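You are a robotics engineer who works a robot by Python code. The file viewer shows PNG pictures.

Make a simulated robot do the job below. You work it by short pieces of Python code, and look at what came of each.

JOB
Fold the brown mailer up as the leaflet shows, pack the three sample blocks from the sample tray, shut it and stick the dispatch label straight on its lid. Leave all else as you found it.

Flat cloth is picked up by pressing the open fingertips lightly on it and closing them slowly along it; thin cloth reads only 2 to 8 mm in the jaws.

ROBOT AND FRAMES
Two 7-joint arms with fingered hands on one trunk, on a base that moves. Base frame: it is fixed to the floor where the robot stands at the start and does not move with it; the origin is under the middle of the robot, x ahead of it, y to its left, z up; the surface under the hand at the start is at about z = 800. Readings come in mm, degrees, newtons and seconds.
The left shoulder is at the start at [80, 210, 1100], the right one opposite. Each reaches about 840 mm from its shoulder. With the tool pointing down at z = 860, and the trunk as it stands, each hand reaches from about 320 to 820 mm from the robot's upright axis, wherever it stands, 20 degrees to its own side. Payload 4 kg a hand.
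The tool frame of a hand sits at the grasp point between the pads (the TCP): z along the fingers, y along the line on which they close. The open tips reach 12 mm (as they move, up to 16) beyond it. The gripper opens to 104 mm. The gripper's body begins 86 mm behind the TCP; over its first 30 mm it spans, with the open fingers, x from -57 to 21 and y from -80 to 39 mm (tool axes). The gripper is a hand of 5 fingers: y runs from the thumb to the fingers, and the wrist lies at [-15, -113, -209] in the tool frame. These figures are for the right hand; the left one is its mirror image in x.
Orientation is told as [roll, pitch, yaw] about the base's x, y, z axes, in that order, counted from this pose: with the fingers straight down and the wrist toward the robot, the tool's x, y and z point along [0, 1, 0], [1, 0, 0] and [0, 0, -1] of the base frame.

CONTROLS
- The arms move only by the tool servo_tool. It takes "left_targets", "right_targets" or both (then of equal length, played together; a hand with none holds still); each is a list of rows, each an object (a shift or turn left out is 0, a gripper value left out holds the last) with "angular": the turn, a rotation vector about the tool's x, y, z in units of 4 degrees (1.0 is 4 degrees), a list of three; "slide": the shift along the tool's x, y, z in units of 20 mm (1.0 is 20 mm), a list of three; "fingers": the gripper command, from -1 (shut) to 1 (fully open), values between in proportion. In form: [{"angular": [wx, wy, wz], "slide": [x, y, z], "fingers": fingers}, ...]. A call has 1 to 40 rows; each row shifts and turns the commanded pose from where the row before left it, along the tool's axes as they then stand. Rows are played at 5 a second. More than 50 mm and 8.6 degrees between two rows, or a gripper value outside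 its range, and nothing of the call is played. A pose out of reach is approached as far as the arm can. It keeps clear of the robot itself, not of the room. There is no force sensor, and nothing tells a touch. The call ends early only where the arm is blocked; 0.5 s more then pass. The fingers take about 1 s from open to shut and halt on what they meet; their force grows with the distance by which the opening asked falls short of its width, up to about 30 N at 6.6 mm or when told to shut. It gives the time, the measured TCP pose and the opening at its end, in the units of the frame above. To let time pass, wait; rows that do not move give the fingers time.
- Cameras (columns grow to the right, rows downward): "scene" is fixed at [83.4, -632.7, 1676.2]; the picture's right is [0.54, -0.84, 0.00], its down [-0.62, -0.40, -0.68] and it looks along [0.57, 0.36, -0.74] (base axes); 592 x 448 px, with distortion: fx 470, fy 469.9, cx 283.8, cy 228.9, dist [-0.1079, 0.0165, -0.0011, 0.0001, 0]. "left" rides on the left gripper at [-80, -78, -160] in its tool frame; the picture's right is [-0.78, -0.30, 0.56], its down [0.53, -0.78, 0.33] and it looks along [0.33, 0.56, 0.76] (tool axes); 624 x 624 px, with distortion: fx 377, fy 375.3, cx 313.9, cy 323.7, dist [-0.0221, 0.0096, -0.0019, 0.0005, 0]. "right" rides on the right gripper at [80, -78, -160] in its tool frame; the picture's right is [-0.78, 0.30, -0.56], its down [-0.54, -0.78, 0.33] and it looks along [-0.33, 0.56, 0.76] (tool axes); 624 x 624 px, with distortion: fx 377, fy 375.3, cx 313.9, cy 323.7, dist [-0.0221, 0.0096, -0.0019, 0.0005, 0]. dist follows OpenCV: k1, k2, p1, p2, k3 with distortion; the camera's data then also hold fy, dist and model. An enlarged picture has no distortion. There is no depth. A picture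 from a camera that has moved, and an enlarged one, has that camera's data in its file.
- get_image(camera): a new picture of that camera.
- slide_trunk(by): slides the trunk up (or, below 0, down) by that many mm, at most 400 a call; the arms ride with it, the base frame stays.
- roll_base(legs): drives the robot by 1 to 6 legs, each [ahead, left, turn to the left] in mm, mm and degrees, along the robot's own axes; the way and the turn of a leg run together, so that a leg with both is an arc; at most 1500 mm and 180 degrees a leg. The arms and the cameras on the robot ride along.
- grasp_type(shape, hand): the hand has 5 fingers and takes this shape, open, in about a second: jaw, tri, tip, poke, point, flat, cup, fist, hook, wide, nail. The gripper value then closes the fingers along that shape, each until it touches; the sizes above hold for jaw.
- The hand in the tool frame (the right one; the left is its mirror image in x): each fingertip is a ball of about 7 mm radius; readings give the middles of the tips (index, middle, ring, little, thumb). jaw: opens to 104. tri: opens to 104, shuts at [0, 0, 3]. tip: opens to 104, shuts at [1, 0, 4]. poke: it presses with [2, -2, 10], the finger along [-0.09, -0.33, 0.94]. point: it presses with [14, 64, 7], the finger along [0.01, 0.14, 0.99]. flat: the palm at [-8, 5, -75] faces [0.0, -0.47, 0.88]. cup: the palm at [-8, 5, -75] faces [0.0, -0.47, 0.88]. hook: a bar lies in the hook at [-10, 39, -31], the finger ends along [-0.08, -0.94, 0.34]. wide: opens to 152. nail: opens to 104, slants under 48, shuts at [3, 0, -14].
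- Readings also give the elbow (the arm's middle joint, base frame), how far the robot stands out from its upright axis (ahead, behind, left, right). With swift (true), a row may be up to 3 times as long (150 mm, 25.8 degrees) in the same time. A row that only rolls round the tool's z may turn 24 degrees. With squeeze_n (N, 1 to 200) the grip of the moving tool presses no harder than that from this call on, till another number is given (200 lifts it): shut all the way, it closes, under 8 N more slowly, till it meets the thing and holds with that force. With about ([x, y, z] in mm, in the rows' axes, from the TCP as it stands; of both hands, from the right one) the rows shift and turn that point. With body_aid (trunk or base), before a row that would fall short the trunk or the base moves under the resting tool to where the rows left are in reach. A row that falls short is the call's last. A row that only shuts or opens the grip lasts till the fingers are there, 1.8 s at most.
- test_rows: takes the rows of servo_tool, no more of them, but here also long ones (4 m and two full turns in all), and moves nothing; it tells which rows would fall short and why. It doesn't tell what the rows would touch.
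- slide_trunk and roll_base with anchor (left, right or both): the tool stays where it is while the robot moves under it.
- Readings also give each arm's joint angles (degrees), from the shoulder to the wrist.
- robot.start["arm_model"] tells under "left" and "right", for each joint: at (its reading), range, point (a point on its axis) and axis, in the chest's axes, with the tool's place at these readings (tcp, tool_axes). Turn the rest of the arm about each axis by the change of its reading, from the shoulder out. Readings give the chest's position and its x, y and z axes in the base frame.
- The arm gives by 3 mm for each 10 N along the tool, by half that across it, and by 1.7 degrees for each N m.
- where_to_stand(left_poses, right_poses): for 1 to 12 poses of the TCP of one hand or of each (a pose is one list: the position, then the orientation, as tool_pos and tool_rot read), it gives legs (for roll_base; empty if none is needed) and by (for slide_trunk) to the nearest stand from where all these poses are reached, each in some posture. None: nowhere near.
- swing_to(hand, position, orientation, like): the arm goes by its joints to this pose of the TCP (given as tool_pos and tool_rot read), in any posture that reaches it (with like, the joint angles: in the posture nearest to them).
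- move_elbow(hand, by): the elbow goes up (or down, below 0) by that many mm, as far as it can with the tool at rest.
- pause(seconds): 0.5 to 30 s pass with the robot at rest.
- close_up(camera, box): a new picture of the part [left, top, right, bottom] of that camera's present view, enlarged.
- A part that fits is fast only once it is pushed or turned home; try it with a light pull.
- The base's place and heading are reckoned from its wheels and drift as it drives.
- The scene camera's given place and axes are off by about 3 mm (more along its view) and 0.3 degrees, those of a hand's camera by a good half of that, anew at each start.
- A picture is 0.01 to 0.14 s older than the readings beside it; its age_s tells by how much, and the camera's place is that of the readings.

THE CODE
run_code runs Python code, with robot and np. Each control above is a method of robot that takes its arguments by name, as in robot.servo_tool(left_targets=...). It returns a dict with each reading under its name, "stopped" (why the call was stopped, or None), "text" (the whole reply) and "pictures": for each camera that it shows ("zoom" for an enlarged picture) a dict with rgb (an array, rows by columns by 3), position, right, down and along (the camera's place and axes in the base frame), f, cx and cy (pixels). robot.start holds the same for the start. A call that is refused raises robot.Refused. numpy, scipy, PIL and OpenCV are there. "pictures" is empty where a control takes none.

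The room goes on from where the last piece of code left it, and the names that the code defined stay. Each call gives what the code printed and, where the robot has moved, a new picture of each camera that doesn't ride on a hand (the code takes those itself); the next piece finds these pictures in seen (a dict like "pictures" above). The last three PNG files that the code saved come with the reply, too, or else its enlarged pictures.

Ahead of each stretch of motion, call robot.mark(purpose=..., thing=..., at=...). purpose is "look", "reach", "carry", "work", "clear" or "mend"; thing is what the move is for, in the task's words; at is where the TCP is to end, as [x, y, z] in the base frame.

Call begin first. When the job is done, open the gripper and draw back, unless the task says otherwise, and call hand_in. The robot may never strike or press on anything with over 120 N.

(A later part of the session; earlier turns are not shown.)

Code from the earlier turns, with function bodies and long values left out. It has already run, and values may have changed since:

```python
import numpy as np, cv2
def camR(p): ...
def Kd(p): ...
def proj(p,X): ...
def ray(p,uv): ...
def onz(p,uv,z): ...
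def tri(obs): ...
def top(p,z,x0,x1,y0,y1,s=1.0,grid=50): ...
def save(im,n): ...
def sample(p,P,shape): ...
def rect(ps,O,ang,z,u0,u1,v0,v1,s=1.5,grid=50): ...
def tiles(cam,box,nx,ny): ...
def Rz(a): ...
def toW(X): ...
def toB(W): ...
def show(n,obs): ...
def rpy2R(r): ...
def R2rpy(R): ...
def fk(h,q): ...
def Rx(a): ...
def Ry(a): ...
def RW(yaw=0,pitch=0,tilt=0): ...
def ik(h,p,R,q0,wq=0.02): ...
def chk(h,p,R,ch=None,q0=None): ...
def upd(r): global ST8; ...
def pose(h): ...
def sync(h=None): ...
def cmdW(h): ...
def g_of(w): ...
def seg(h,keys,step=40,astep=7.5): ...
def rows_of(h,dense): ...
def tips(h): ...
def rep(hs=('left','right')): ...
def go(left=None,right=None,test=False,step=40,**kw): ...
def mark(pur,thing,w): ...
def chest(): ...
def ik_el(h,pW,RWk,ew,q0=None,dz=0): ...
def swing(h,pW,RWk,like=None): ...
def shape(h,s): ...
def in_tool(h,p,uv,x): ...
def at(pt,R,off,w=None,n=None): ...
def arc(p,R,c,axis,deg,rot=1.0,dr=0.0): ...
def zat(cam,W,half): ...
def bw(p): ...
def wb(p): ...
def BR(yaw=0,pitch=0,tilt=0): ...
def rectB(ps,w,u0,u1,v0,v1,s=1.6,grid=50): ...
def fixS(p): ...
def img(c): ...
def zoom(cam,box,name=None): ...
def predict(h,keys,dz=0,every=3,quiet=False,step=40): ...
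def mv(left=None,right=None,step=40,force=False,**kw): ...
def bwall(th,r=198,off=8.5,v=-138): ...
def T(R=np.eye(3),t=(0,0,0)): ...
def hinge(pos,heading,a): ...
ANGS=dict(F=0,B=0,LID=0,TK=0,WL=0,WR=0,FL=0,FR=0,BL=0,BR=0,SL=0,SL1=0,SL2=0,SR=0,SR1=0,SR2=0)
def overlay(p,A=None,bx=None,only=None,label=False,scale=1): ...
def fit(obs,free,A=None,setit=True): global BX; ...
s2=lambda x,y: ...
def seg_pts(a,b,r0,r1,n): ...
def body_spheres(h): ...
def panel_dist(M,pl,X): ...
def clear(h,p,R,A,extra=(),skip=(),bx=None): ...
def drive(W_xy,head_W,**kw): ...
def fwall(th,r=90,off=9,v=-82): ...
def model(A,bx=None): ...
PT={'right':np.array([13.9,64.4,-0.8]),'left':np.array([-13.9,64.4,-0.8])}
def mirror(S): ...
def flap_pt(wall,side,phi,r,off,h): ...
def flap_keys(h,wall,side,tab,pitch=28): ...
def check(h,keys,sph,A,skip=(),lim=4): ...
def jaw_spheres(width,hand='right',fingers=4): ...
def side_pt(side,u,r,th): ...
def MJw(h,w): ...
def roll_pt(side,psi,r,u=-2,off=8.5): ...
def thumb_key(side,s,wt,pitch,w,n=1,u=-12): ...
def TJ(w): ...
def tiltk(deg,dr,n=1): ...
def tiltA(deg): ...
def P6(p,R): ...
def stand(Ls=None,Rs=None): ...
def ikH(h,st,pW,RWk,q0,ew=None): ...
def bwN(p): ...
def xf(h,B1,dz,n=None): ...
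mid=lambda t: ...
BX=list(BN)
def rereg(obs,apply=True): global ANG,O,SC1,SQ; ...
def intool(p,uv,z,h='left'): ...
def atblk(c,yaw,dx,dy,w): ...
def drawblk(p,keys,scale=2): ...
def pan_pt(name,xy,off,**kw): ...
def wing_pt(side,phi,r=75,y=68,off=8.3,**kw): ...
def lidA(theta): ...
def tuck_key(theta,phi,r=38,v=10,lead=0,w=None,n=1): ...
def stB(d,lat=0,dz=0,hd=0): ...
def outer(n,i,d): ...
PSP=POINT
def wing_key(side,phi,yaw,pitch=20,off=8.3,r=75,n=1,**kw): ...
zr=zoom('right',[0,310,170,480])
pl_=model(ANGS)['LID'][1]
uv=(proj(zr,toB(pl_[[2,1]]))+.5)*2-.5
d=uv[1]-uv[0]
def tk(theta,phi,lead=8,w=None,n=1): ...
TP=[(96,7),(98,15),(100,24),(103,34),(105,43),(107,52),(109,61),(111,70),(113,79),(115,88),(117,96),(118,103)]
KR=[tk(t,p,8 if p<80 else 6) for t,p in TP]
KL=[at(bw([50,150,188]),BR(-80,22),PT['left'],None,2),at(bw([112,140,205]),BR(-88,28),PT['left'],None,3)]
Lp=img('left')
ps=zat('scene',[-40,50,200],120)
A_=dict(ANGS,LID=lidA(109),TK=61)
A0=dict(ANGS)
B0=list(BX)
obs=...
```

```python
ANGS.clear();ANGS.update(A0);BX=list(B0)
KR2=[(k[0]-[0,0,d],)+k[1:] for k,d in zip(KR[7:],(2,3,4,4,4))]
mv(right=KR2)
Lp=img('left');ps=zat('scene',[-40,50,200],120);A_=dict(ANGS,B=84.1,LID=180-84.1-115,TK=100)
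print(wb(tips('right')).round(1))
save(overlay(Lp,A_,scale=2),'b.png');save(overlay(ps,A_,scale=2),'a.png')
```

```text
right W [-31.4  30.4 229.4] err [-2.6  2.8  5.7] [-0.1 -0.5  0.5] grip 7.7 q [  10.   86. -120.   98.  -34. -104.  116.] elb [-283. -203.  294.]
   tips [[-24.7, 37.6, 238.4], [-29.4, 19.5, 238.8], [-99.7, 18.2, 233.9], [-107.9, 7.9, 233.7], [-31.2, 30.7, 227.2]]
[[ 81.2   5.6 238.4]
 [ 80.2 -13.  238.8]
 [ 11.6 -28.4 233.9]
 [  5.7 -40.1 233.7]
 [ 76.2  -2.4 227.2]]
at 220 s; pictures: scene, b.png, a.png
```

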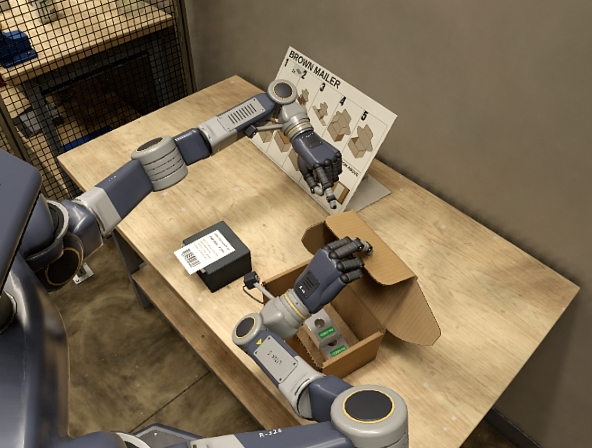

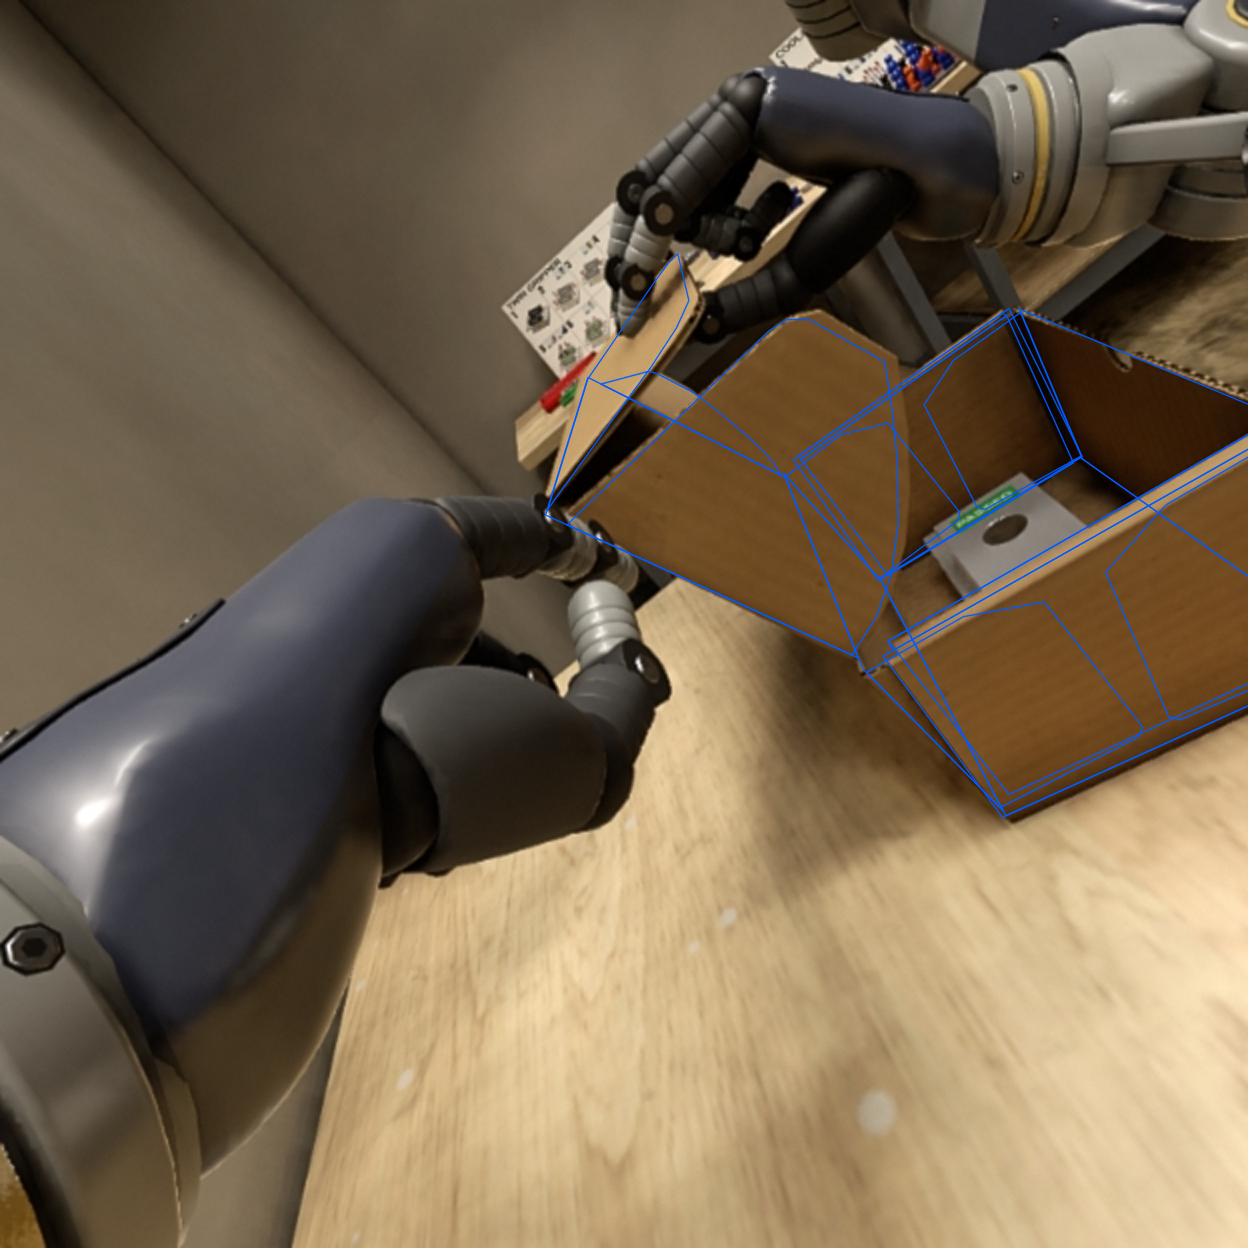

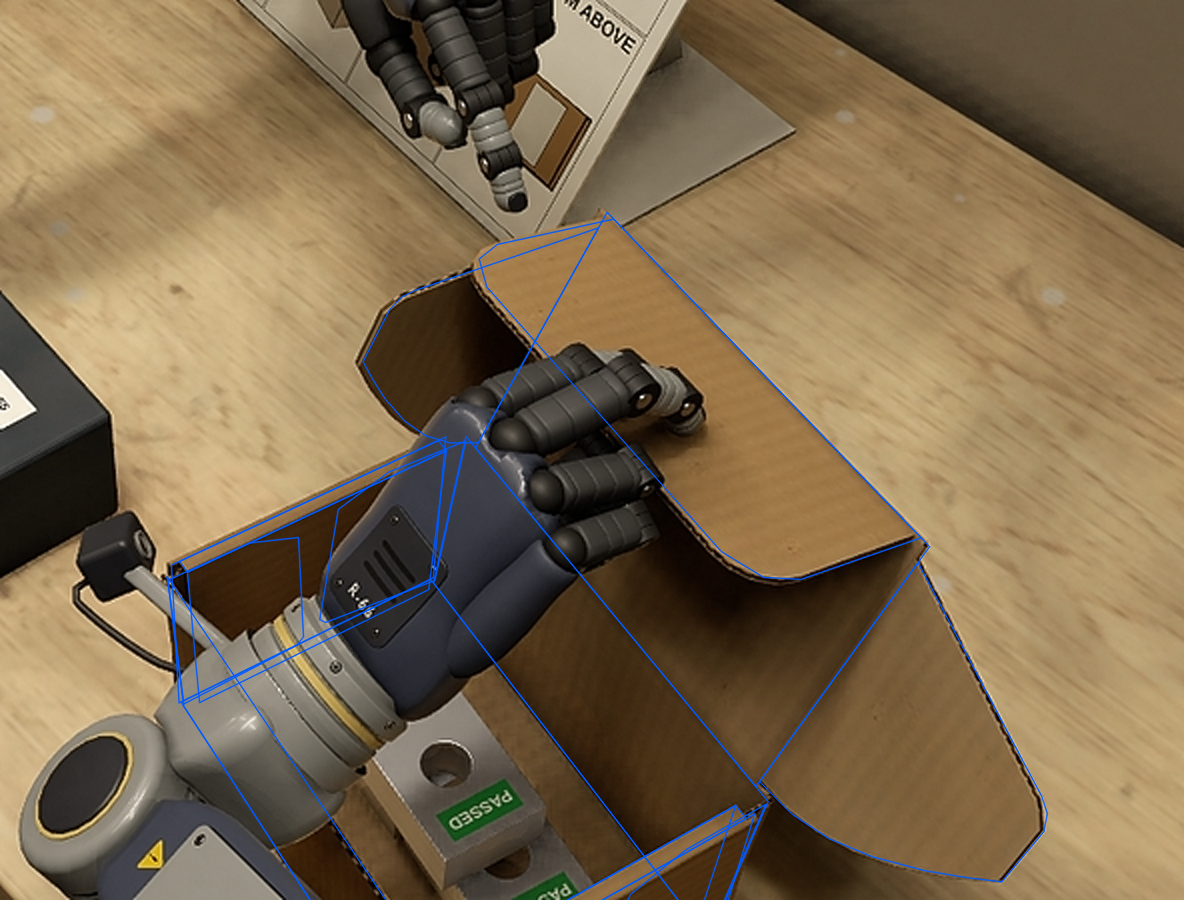

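```python
KR=[tk(110,88,4),tk(105,77,3),tk(100,66,2),tk(95,55,0)]
pe,Re=KR[-1][:2]
KR+=[(pe,Re,44,1),(pe-Re[:,2]*20,Re,50,1),(pe-Re[:,2]*50,Re,54,1),(bw([-30,-120,290]),BR(32,36),60),(bw([-5,-255,215]),BR(68,24),60)]
print(predict('right',KR,every=3))
mark('clear','brown mailer lid (tuck flap)',KR[-1][0])
mv(right=KR)
shape('right','point')
Lp=img('left');Rp=img('right');ps=zat('scene',[-60,20,170],130);A_=dict(ANGS,TK=55)
save(overlay(Lp,A_,scale=2),'b.png');save(overlay(ps,A_,scale=2),'a.png');save(overlay(Rp,A_,scale=2),'c.png')
```

```text
2 [-51.  32. 250.] err 0.0 [  14.   92. -107.  110.  -14.  -99.  105.] elb [-293. -223.  320.] wr [-287.   65.  236.]
5 [-67.  35. 263.] err 0.0 [ 16.  96. -92. 114.   8. -97.  95.] elb [-300. -232.  334.] wr [-298.   67.  311.]
8 [-115.   22.  294.] err 0.0 [ 26.  99. -81. 125.  18. -95.  87.] elb [-330. -272.  345.] wr [-346.   28.  353.]
11 [-148.  -42.  291.] err 0.0 [ 62.  92. -67. 130.  48. -55.  58.] elb [-486. -370.  307.] wr [-357. -109.  383.]
14 [-160. -109.  265.] err 0.0 [ 74.  78. -62. 115.  96. -51.  -6.] elb [-548. -369.  232.] wr [-327. -231.  382.]
17 [-161. -178.  227.] err 0.0 [ 69.  73. -58.  92. 116. -75. -43.] elb [-527. -360.  206.] wr [-274. -336.  366.]
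18 [-161. -200.  215.] err 0.0 [ 67.  74. -58.  83. 119. -82. -51.] elb [-514. -360.  210.] wr [-253. -366.  360.]
[]
right W [-160.2 -198.9  219.1] err [1.2 1.5 4.1] [ 0.1 -0.1  0.3] grip 58.0 q [ 68.  76. -61.  84. 122. -80. -52.] elb [-522. -370.  224.]
   tips [[-148.3, -164.0, 230.4], [-133.1, -174.6, 230.4], [-154.4, -237.4, 267.4], [-147.5, -246.7, 272.9], [-178.2, -226.1, 201.9]]
right point 0.0 [[14.8, 62.8, 0.2], [-9.0, -8.1, -51.8], [-24.7, -10.5, -57.3], [-37.5, -10.1, -63.0], [19.1, 34.1, -26.8]]
at 228 s; pictures: scene, b.png, a.png, c.png
```

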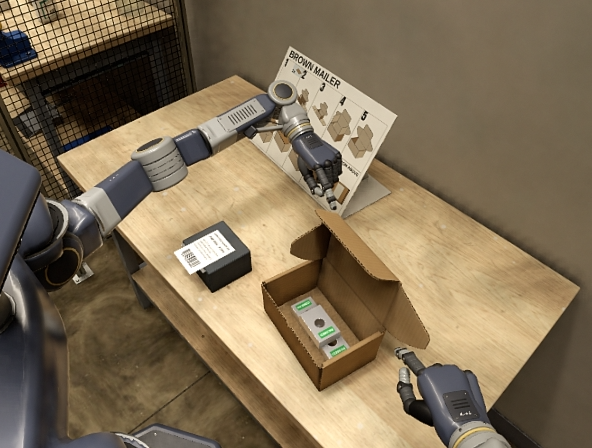

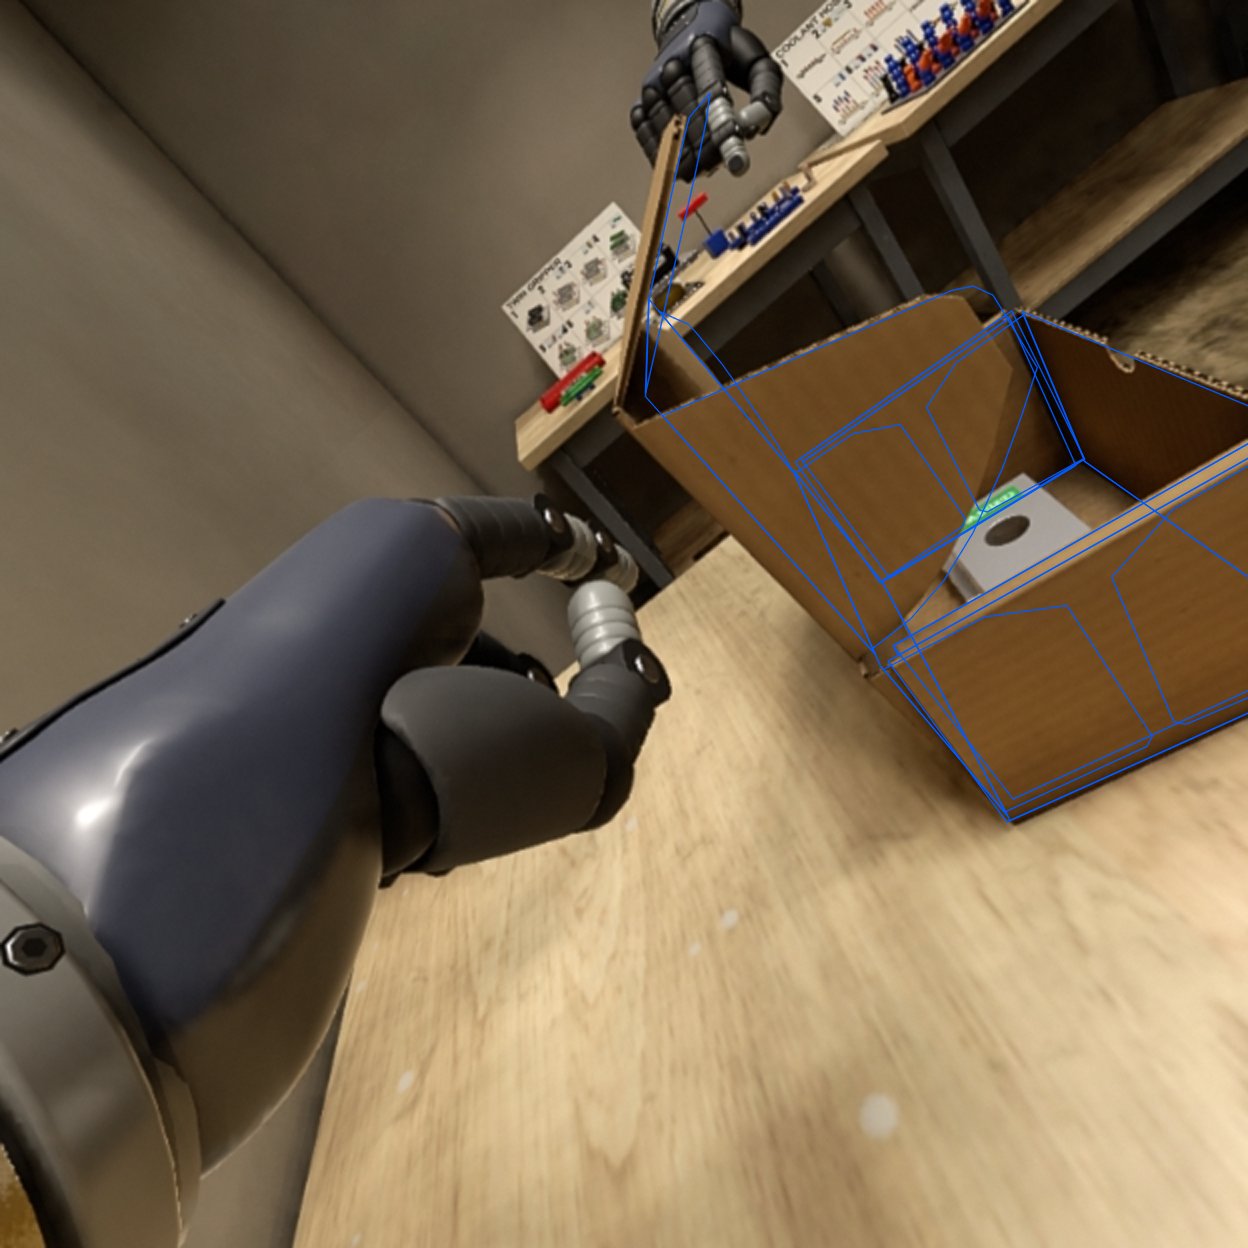

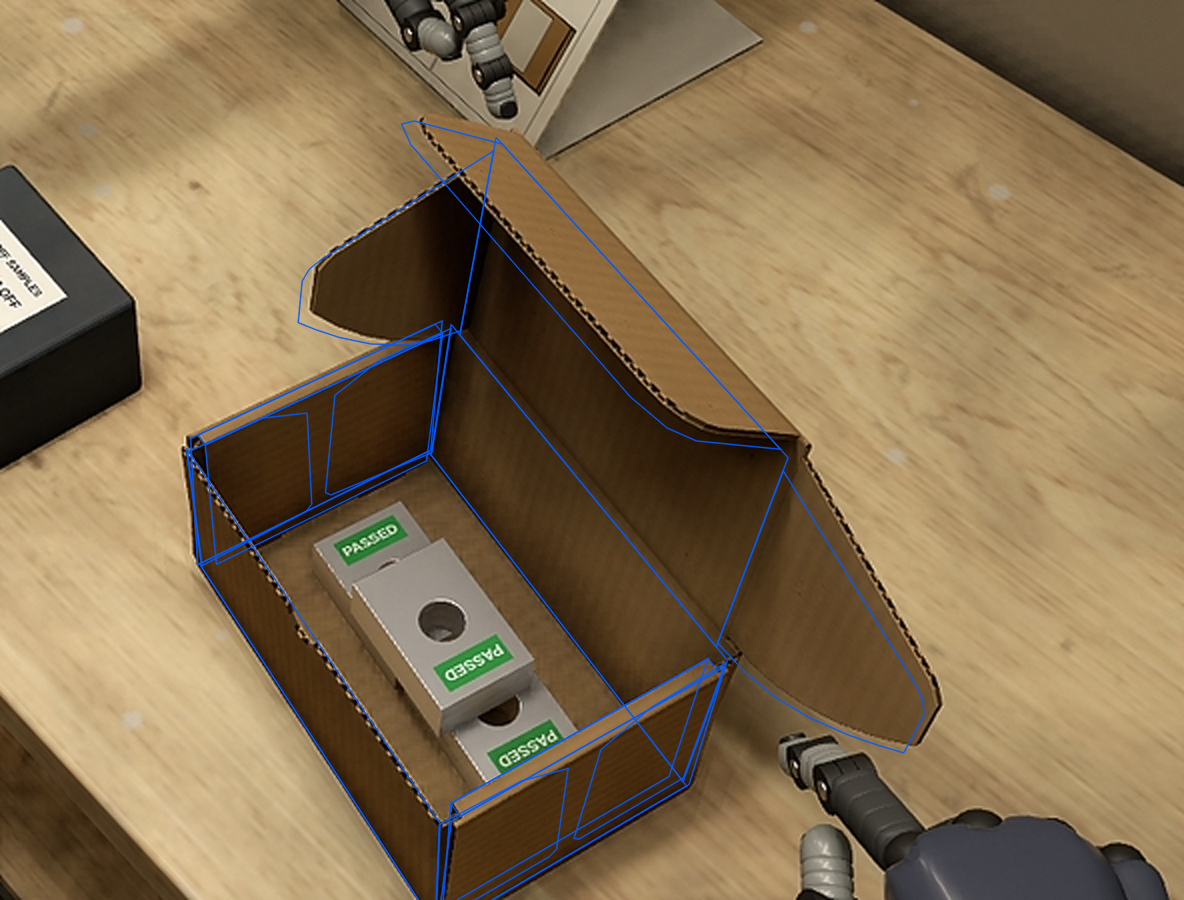

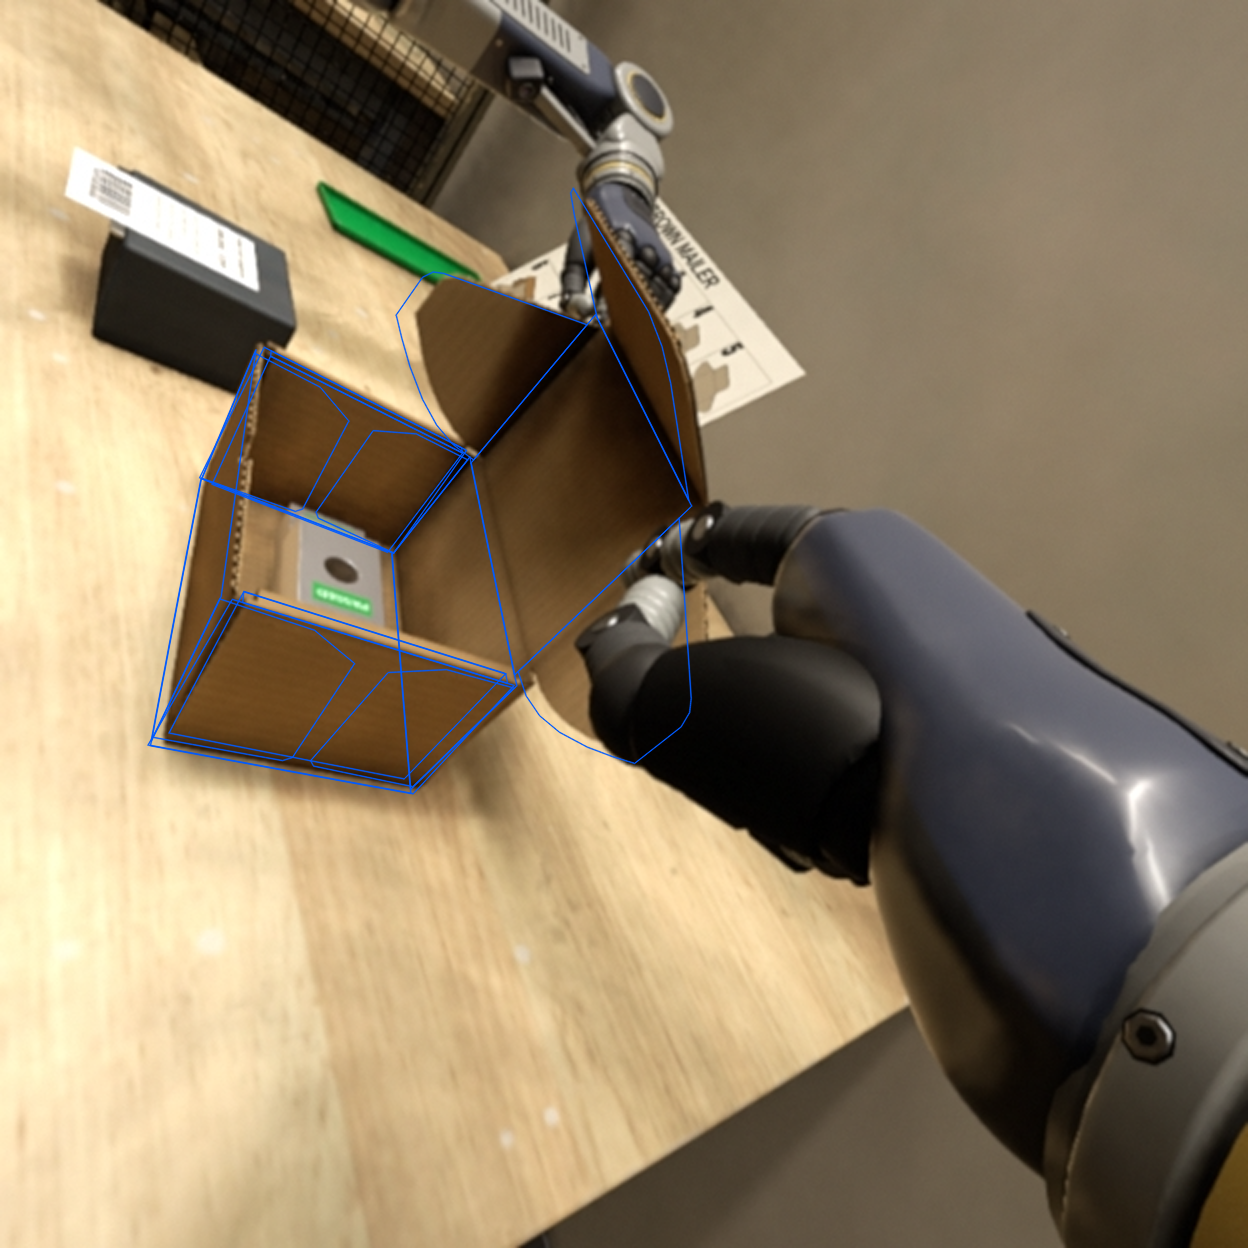

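```python
ANGS.update(B=84.2,TK=55)
obs=[(ps,'LID',1,s2(807,446)),(ps,'LID',2,s2(510,130)),(ps,'B',1,s2(737,655)),(ps,'WR',6,s2(918,744)),(ps,'WL',6,s2(313,311)),(ps,'TK',5,s2(423,119)),(ps,'base',3,s2(200,563)),(ps,'F',1,s2(185,449)),(ps,'F',2,s2(443,823)),(Lp,'TK',5,s2(676,120)),(Lp,'WL',6,s2(1010,370)),(Lp,'LID',2,s2(618,410))]
fit(obs,['u','v','th','B','LID','TK','WL']);print(180-ANGS['B']-ANGS['LID'])
AR=dict(ANGS)
def lid_key(theta,y=105,v=72,off=8.5,yaw=-90,pitch=28,B=90,n=1): return at(pan_pt('LID',(y,v),off,B=B,LID=180-B-theta),BR(yaw,pitch),PT['left'],None,n)
KL=[at(bw([112,100,205]),BR(-90,28),PT['left'],None,2),lid_key(97,off=14,B=84,n=1),lid_key(92,B=87),lid_key(87,n=2)]
print(predict('left',KL,every=2));check('left',KL[:2],PSP['left'],ANGS,lim=5)
A87=dict(B=90,LID=3)
KR=[at(bw([65,-235,205]),BR(78,20),PT['right'],None,3),at(bw([98,-210,186]),BR(79,20),PT['right'],None,2),wing_key(-1,0,78,off=18,n=2,**A87)]
print(predict('right',KR,every=2));check('right',KR[:2],PSP['right'],ANGS,lim=8)
mark('reach','brown mailer lid (right wing)',KR[-1][0])
mv(left=KL,right=KR)
Lp=img('left');Rp=img('right');ps=zat('scene',[-60,0,170],120);A_=dict(ANGS,**A87)
save(overlay(Lp,A_,scale=2),'b.png');save(overlay(ps,A_,scale=2),'a.png');save(overlay(Rp,A_,scale=2),'c.png')
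```

```text
{'u': np.float64(-104.6), 'v': np.float64(47.8), 'th': np.float64(-11.2), 'B': np.float64(85.2), 'LID': np.float64(-0.8), 'TK': np.float64(54.4), 'WL': np.float64(90.1)} res mm [1.2 0.7 0.3 0.2 2.6 2.6 0.8 1.2 0.5 6.5 1.6 3.3]
95.59437371407184
1 [ 50. 178. 174.] err 0.0 [ 25.  85. -62.  24. 128. -96. -86.] elb [-190.  423.  266.] wr [103. 369. 305.]
3 [ 17. 156. 177.] err 0.0 [ 32.  81. -63.  42. 127. -89. -78.] elb [-204.  452.  245.] wr [ 70. 347. 309.]
5 [  3. 158. 178.] err 0.0 [ 35.  79. -63.  48. 127. -88. -75.] elb [-212.  465.  238.] wr [ 56. 350. 309.]
[]
1 [-119. -238.  193.] err 0.0 [ 57.  80. -62.  61. 122. -89. -67.] elb [-465. -358.  242.] wr [-187. -407.  347.]
3 [ -78. -247.  173.] err 0.0 [ 47.  83. -63.  43. 122. -94. -77.] elb [-414. -339.  257.] wr [-133. -417.  331.]
5 [ -64. -218.  156.] err 0.0 [ 45.  80. -64.  46. 121. -89. -76.] elb [-407. -333.  246.] wr [-119. -388.  314.]
6 [ -70. -198.  150.] err 0.0 [ 46.  78. -65.  53. 120. -86. -72.] elb [-416. -335.  235.] wr [-126. -367.  308.]
[]
left W [  1.9 158.4 180.2] err [-0.7  0.1  2.3] [-0.  -0.1  0. ] grip 0.0 q [ 35.  78. -61.  50. 126. -88. -74.] elb [-216.  466.  233.]
   tips [[-22.6, 106.8, 209.7], [18.2, 189.3, 228.0], [34.0, 191.2, 230.4], [46.0, 191.2, 235.1], [-17.5, 146.8, 218.9]]
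right W [ -68.6 -196.2  153. ] err [1.  1.4 3.2] [0.  0.1 0.4] grip 96.0 q [ 47.  79. -64.  54. 120. -86. -72.] elb [-416. -338.  239.]
   tips [[-59.3, -136.0, 174.3], [-70.3, -224.1, 205.1], [-57.1, -232.9, 207.6], [-47.1, -240.2, 212.3], [-77.2, -172.5, 189.2]]
at 231 s; pictures: scene, b.png, a.png, c.png
```

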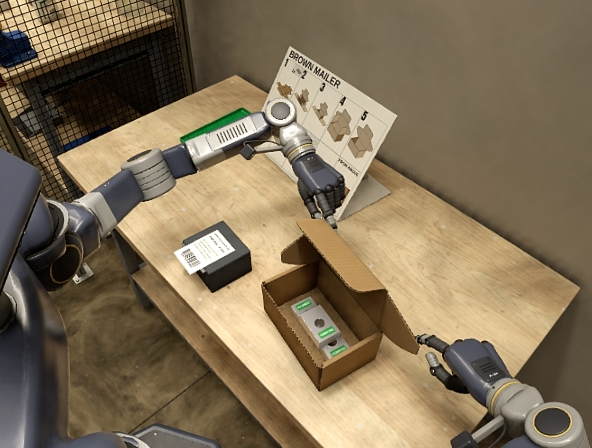

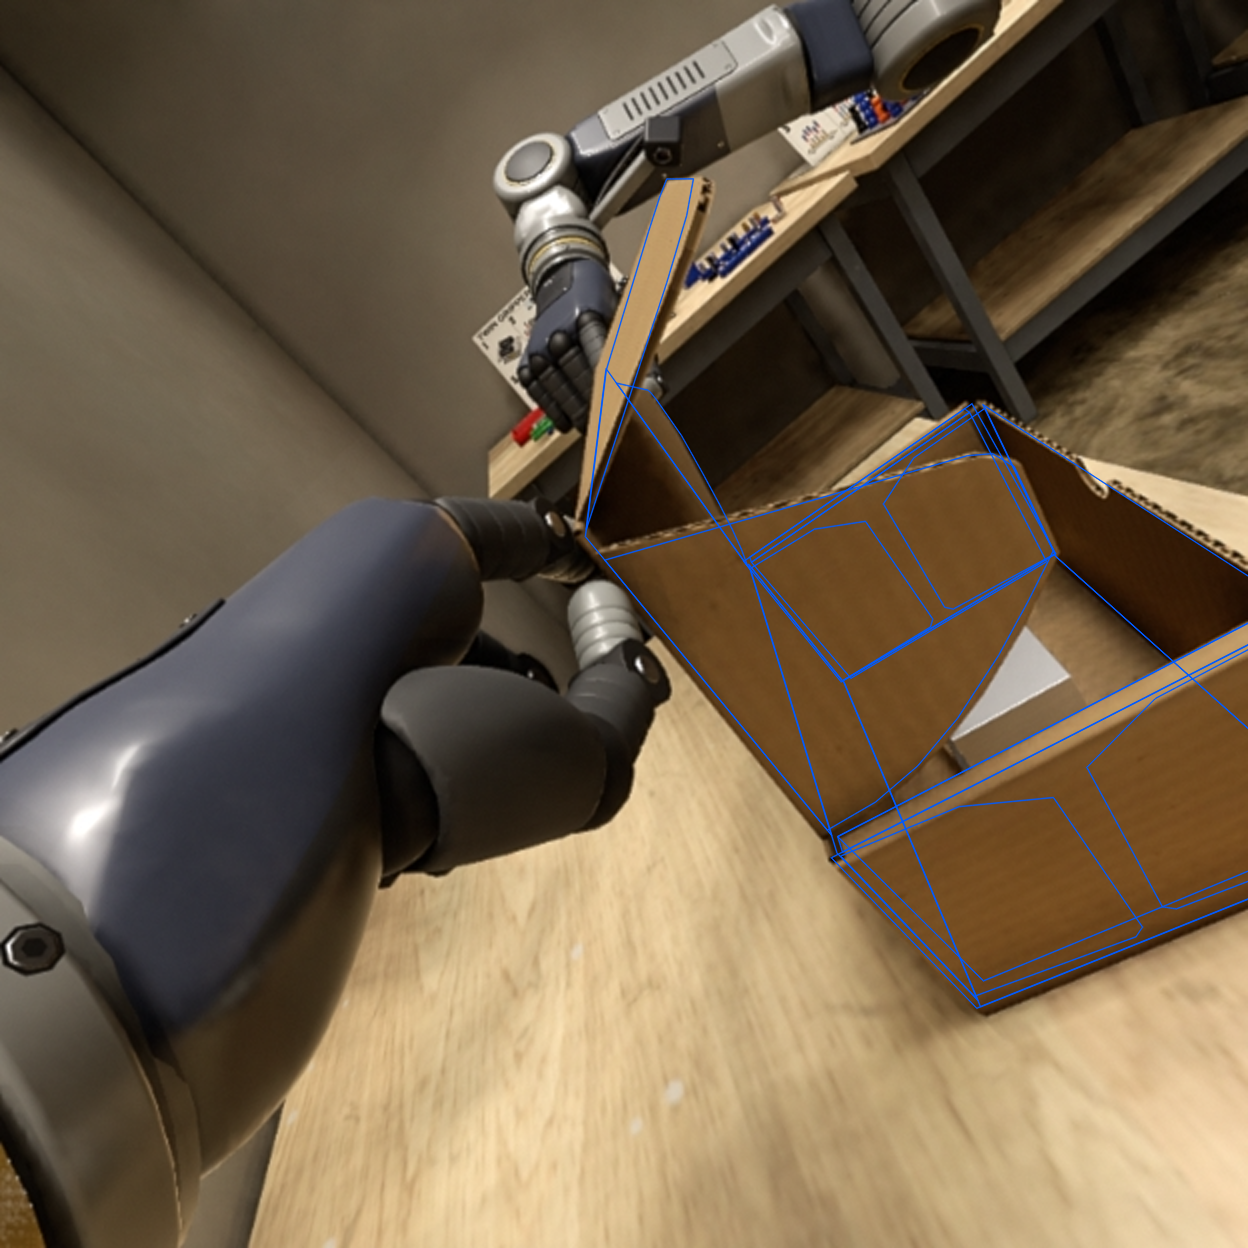

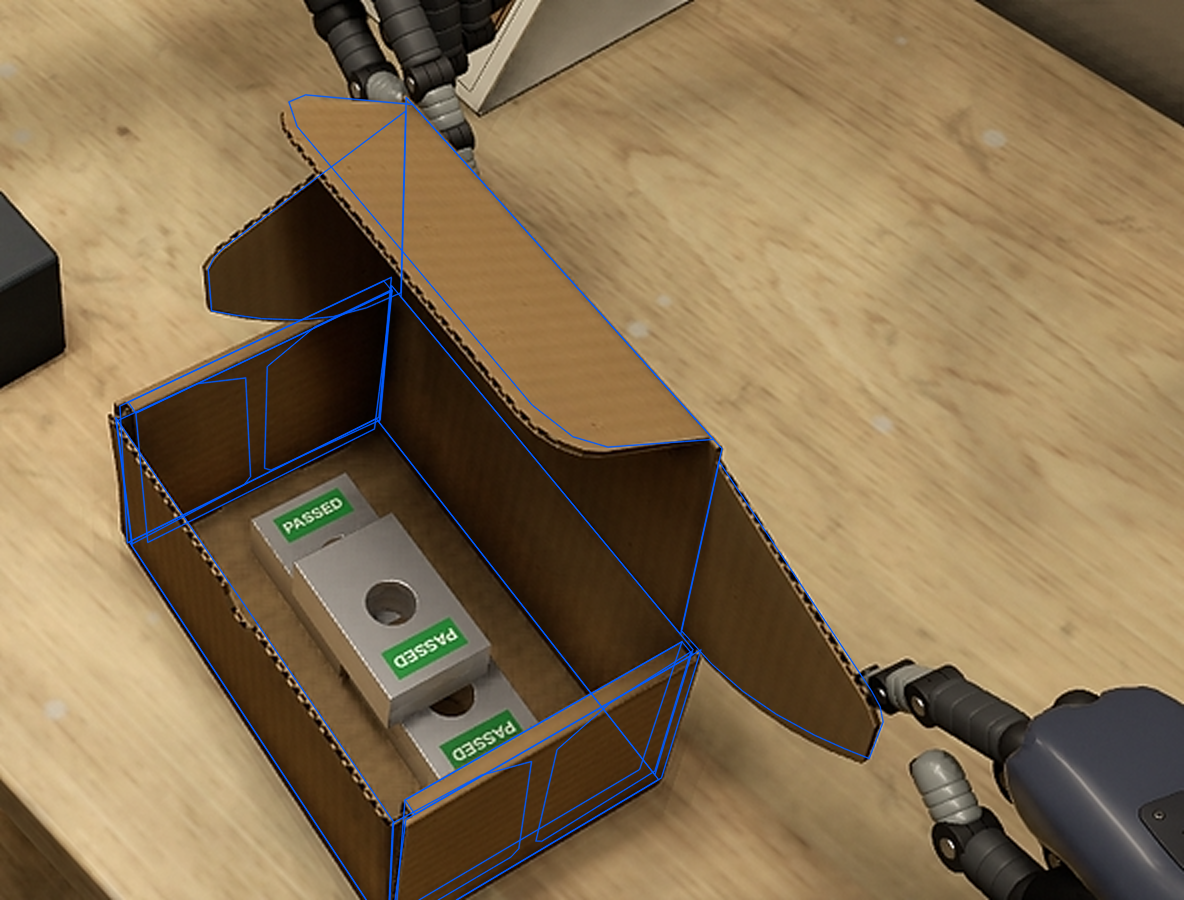

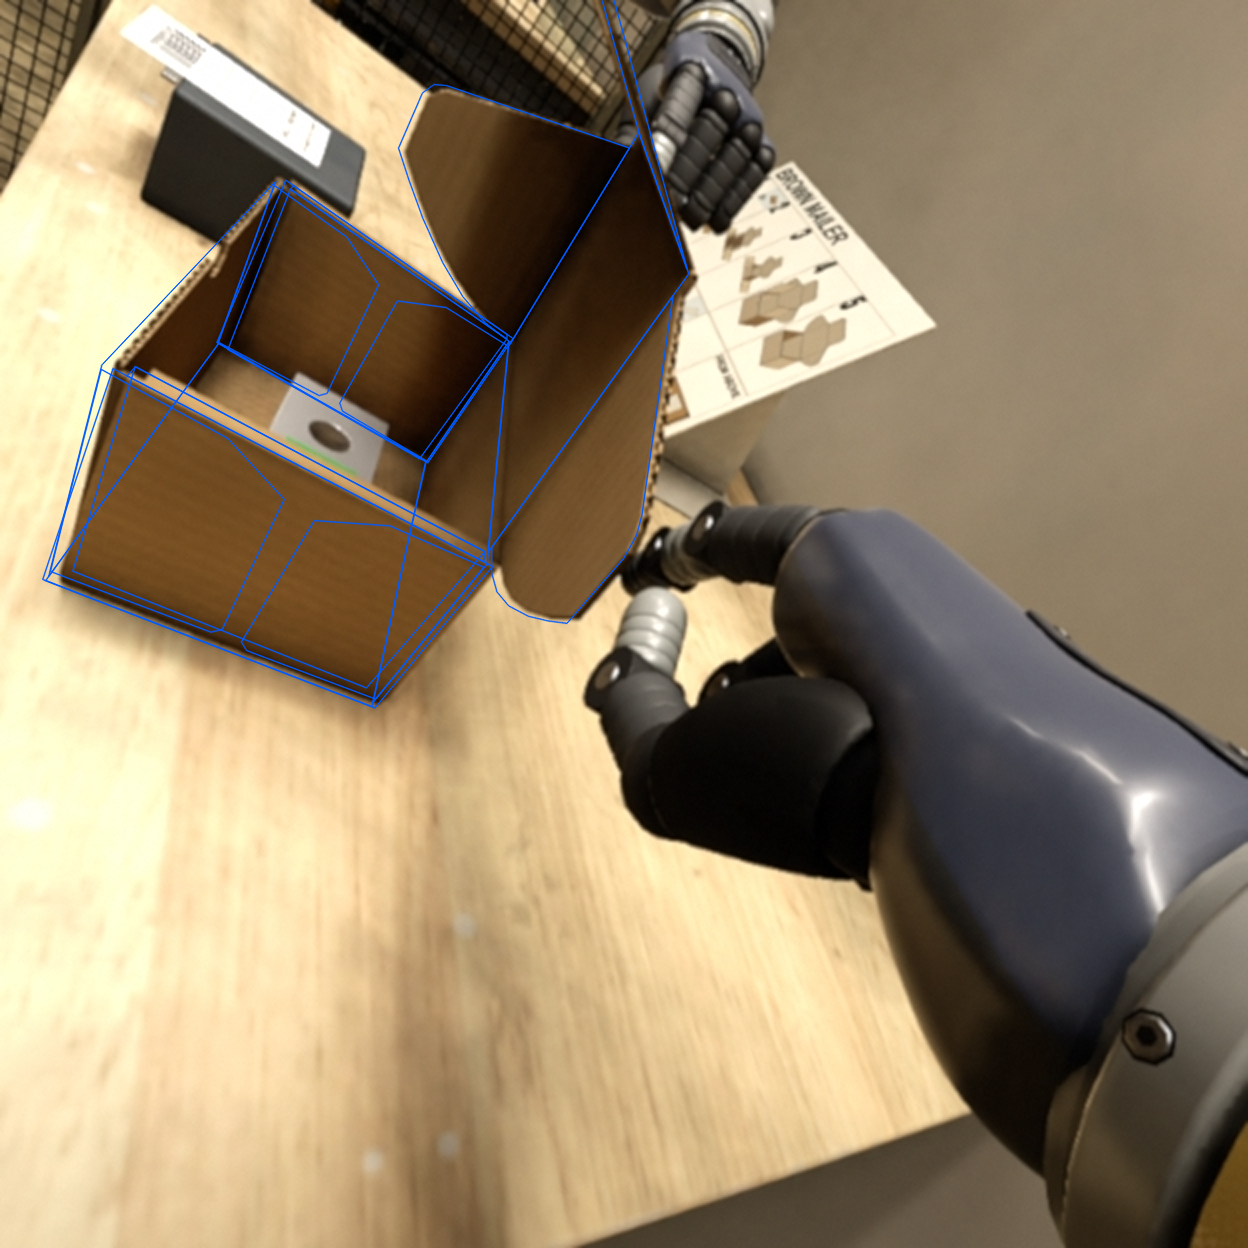

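```python
ANGS.update(B=90,LID=3,TK=59)
WKR=[(0,78,20),(15,78,22),(30,78,25),(45,78,28),(60,78,31),(75,77,34),(90,75,37),(103,72,40),(115,69,42),(126,66,43),(137,64,44)]
KR=[wing_key(-1,phi,yw,pitch=pt) for phi,yw,pt in WKR]
for (phi,yw,pt),k in zip(WKR,KR): print(phi,clear('right',k[0],k[1],dict(ANGS,WR=phi),PSP['right']))
print(predict('right',KR,every=2))
```

```text
0 [('WR', (-1, [13.0, 61.0, -21.0])), ('LID', (68, [14.0, 64.0, -1.0])), ('SR', (85, [14.0, 64.0, -1.0]))]
15 [('WR', (1, [14.0, 64.0, -1.0])), ('LID', (68, [14.0, 64.0, -1.0])), ('SR', (84, [14.0, 64.0, -1.0]))]
30 [('WR', (1, [14.0, 64.0, -1.0])), ('LID', (68, [14.0, 64.0, -1.0])), ('SR', (80, [14.0, 64.0, -1.0]))]
45 [('WR', (1, [14.0, 64.0, -1.0])), ('LID', (68, [14.0, 64.0, -1.0])), ('SR', (73, [14.0, 64.0, -1.0]))]
60 [('WR', (1, [14.0, 64.0, -1.0])), ('SR', (64, [14.0, 64.0, -1.0])), ('SR1', (64, [14.0, 64.0, -1.0]))]
75 [('WR', (1, [14.0, 64.0, -1.0])), ('SR', (57, [14.0, 64.0, -1.0])), ('SR1', (57, [14.0, 64.0, -1.0]))]
90 [('WR', (1, [14.0, 64.0, -1.0])), ('SR1', (54, [14.0, 64.0, -1.0])), ('SR', (55, [14.0, 64.0, -1.0]))]
103 [('WR', (1, [14.0, 64.0, -1.0])), ('SR1', (56, [14.0, 64.0, -1.0])), ('SR2', (56, [14.0, 64.0, -1.0]))]
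115 [('WR', (1, [14.0, 64.0, -1.0])), ('SR', (49, [18.0, 8.0, -40.0])), ('SR1', (49, [18.0, 8.0, -40.0]))]
126 [('WR', (1, [14.0, 64.0, -1.0])), ('SR', (43, [18.0, 8.0, -40.0])), ('SR1', (43, [18.0, 8.0, -40.0]))]
137 [('WR', (1, [14.0, 64.0, -1.0])), ('LID', (38, [-44.0, 22.0, -52.0])), ('SR', (41, [18.0, 8.0, -40.0]))]
1 [ -98. -191.  146.] err 0.0 [ 52.  75. -65.  63. 120. -84. -70.] elb [-445. -344.  217.] wr [-156. -365.  298.]
3 [-129. -166.  138.] err 0.0 [ 59.  67. -65.  74. 121. -81. -69.] elb [-480. -343.  181.] wr [-193. -354.  270.]
5 [-145. -127.  131.] err 0.0 [ 63.  60. -66.  83. 121. -76. -67.] elb [-503. -330.  147.] wr [-218. -325.  241.]
7 [-145.  -86.  126.] err 0.0 [ 66.  52. -69.  92. 117. -66. -64.] elb [-522. -308.  112.] wr [-240. -286.  213.]
9 [-134.  -56.  124.] err 0.0 [ 67.  47. -72.  98. 111. -56. -60.] elb [-530. -292.   94.] wr [-252. -249.  199.]
10 [-125.  -45.  123.] err 0.0 [ 65.  45. -73.  99. 108. -52. -59.] elb [-527. -287.   90.] wr [-250. -235.  195.]
[]
at 231 s; pictures: none, as the robot has not moved
```

```python
mark('work','brown mailer lid (fold the right wing in)',KR[-1][0])
mv(right=KR)
Lp=img('left');Rp=img('right');ps=zat('scene',[-70,10,170],100);A_=dict(ANGS,WR=137)
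save(overlay(Lp,A_,scale=2),'b.png');save(overlay(ps,A_,scale=2),'a.png');save(overlay(Rp,A_,scale=2),'c.png')
```

```text
right W [-124.1  -43.5  125.6] err [0.7 1.7 2.3] [0.2 0.1 0.3] grip 96.0 q [ 65.  46. -74.  99. 109. -52. -58.] elb [-528. -290.   93.]
   tips [[-109.1, 0.7, 168.9], [-143.9, -85.4, 162.4], [-133.8, -97.7, 163.4], [-126.8, -108.6, 166.5], [-135.7, -30.4, 166.2]]
at 233 s; pictures: scene, b.png, a.png, c.png
```

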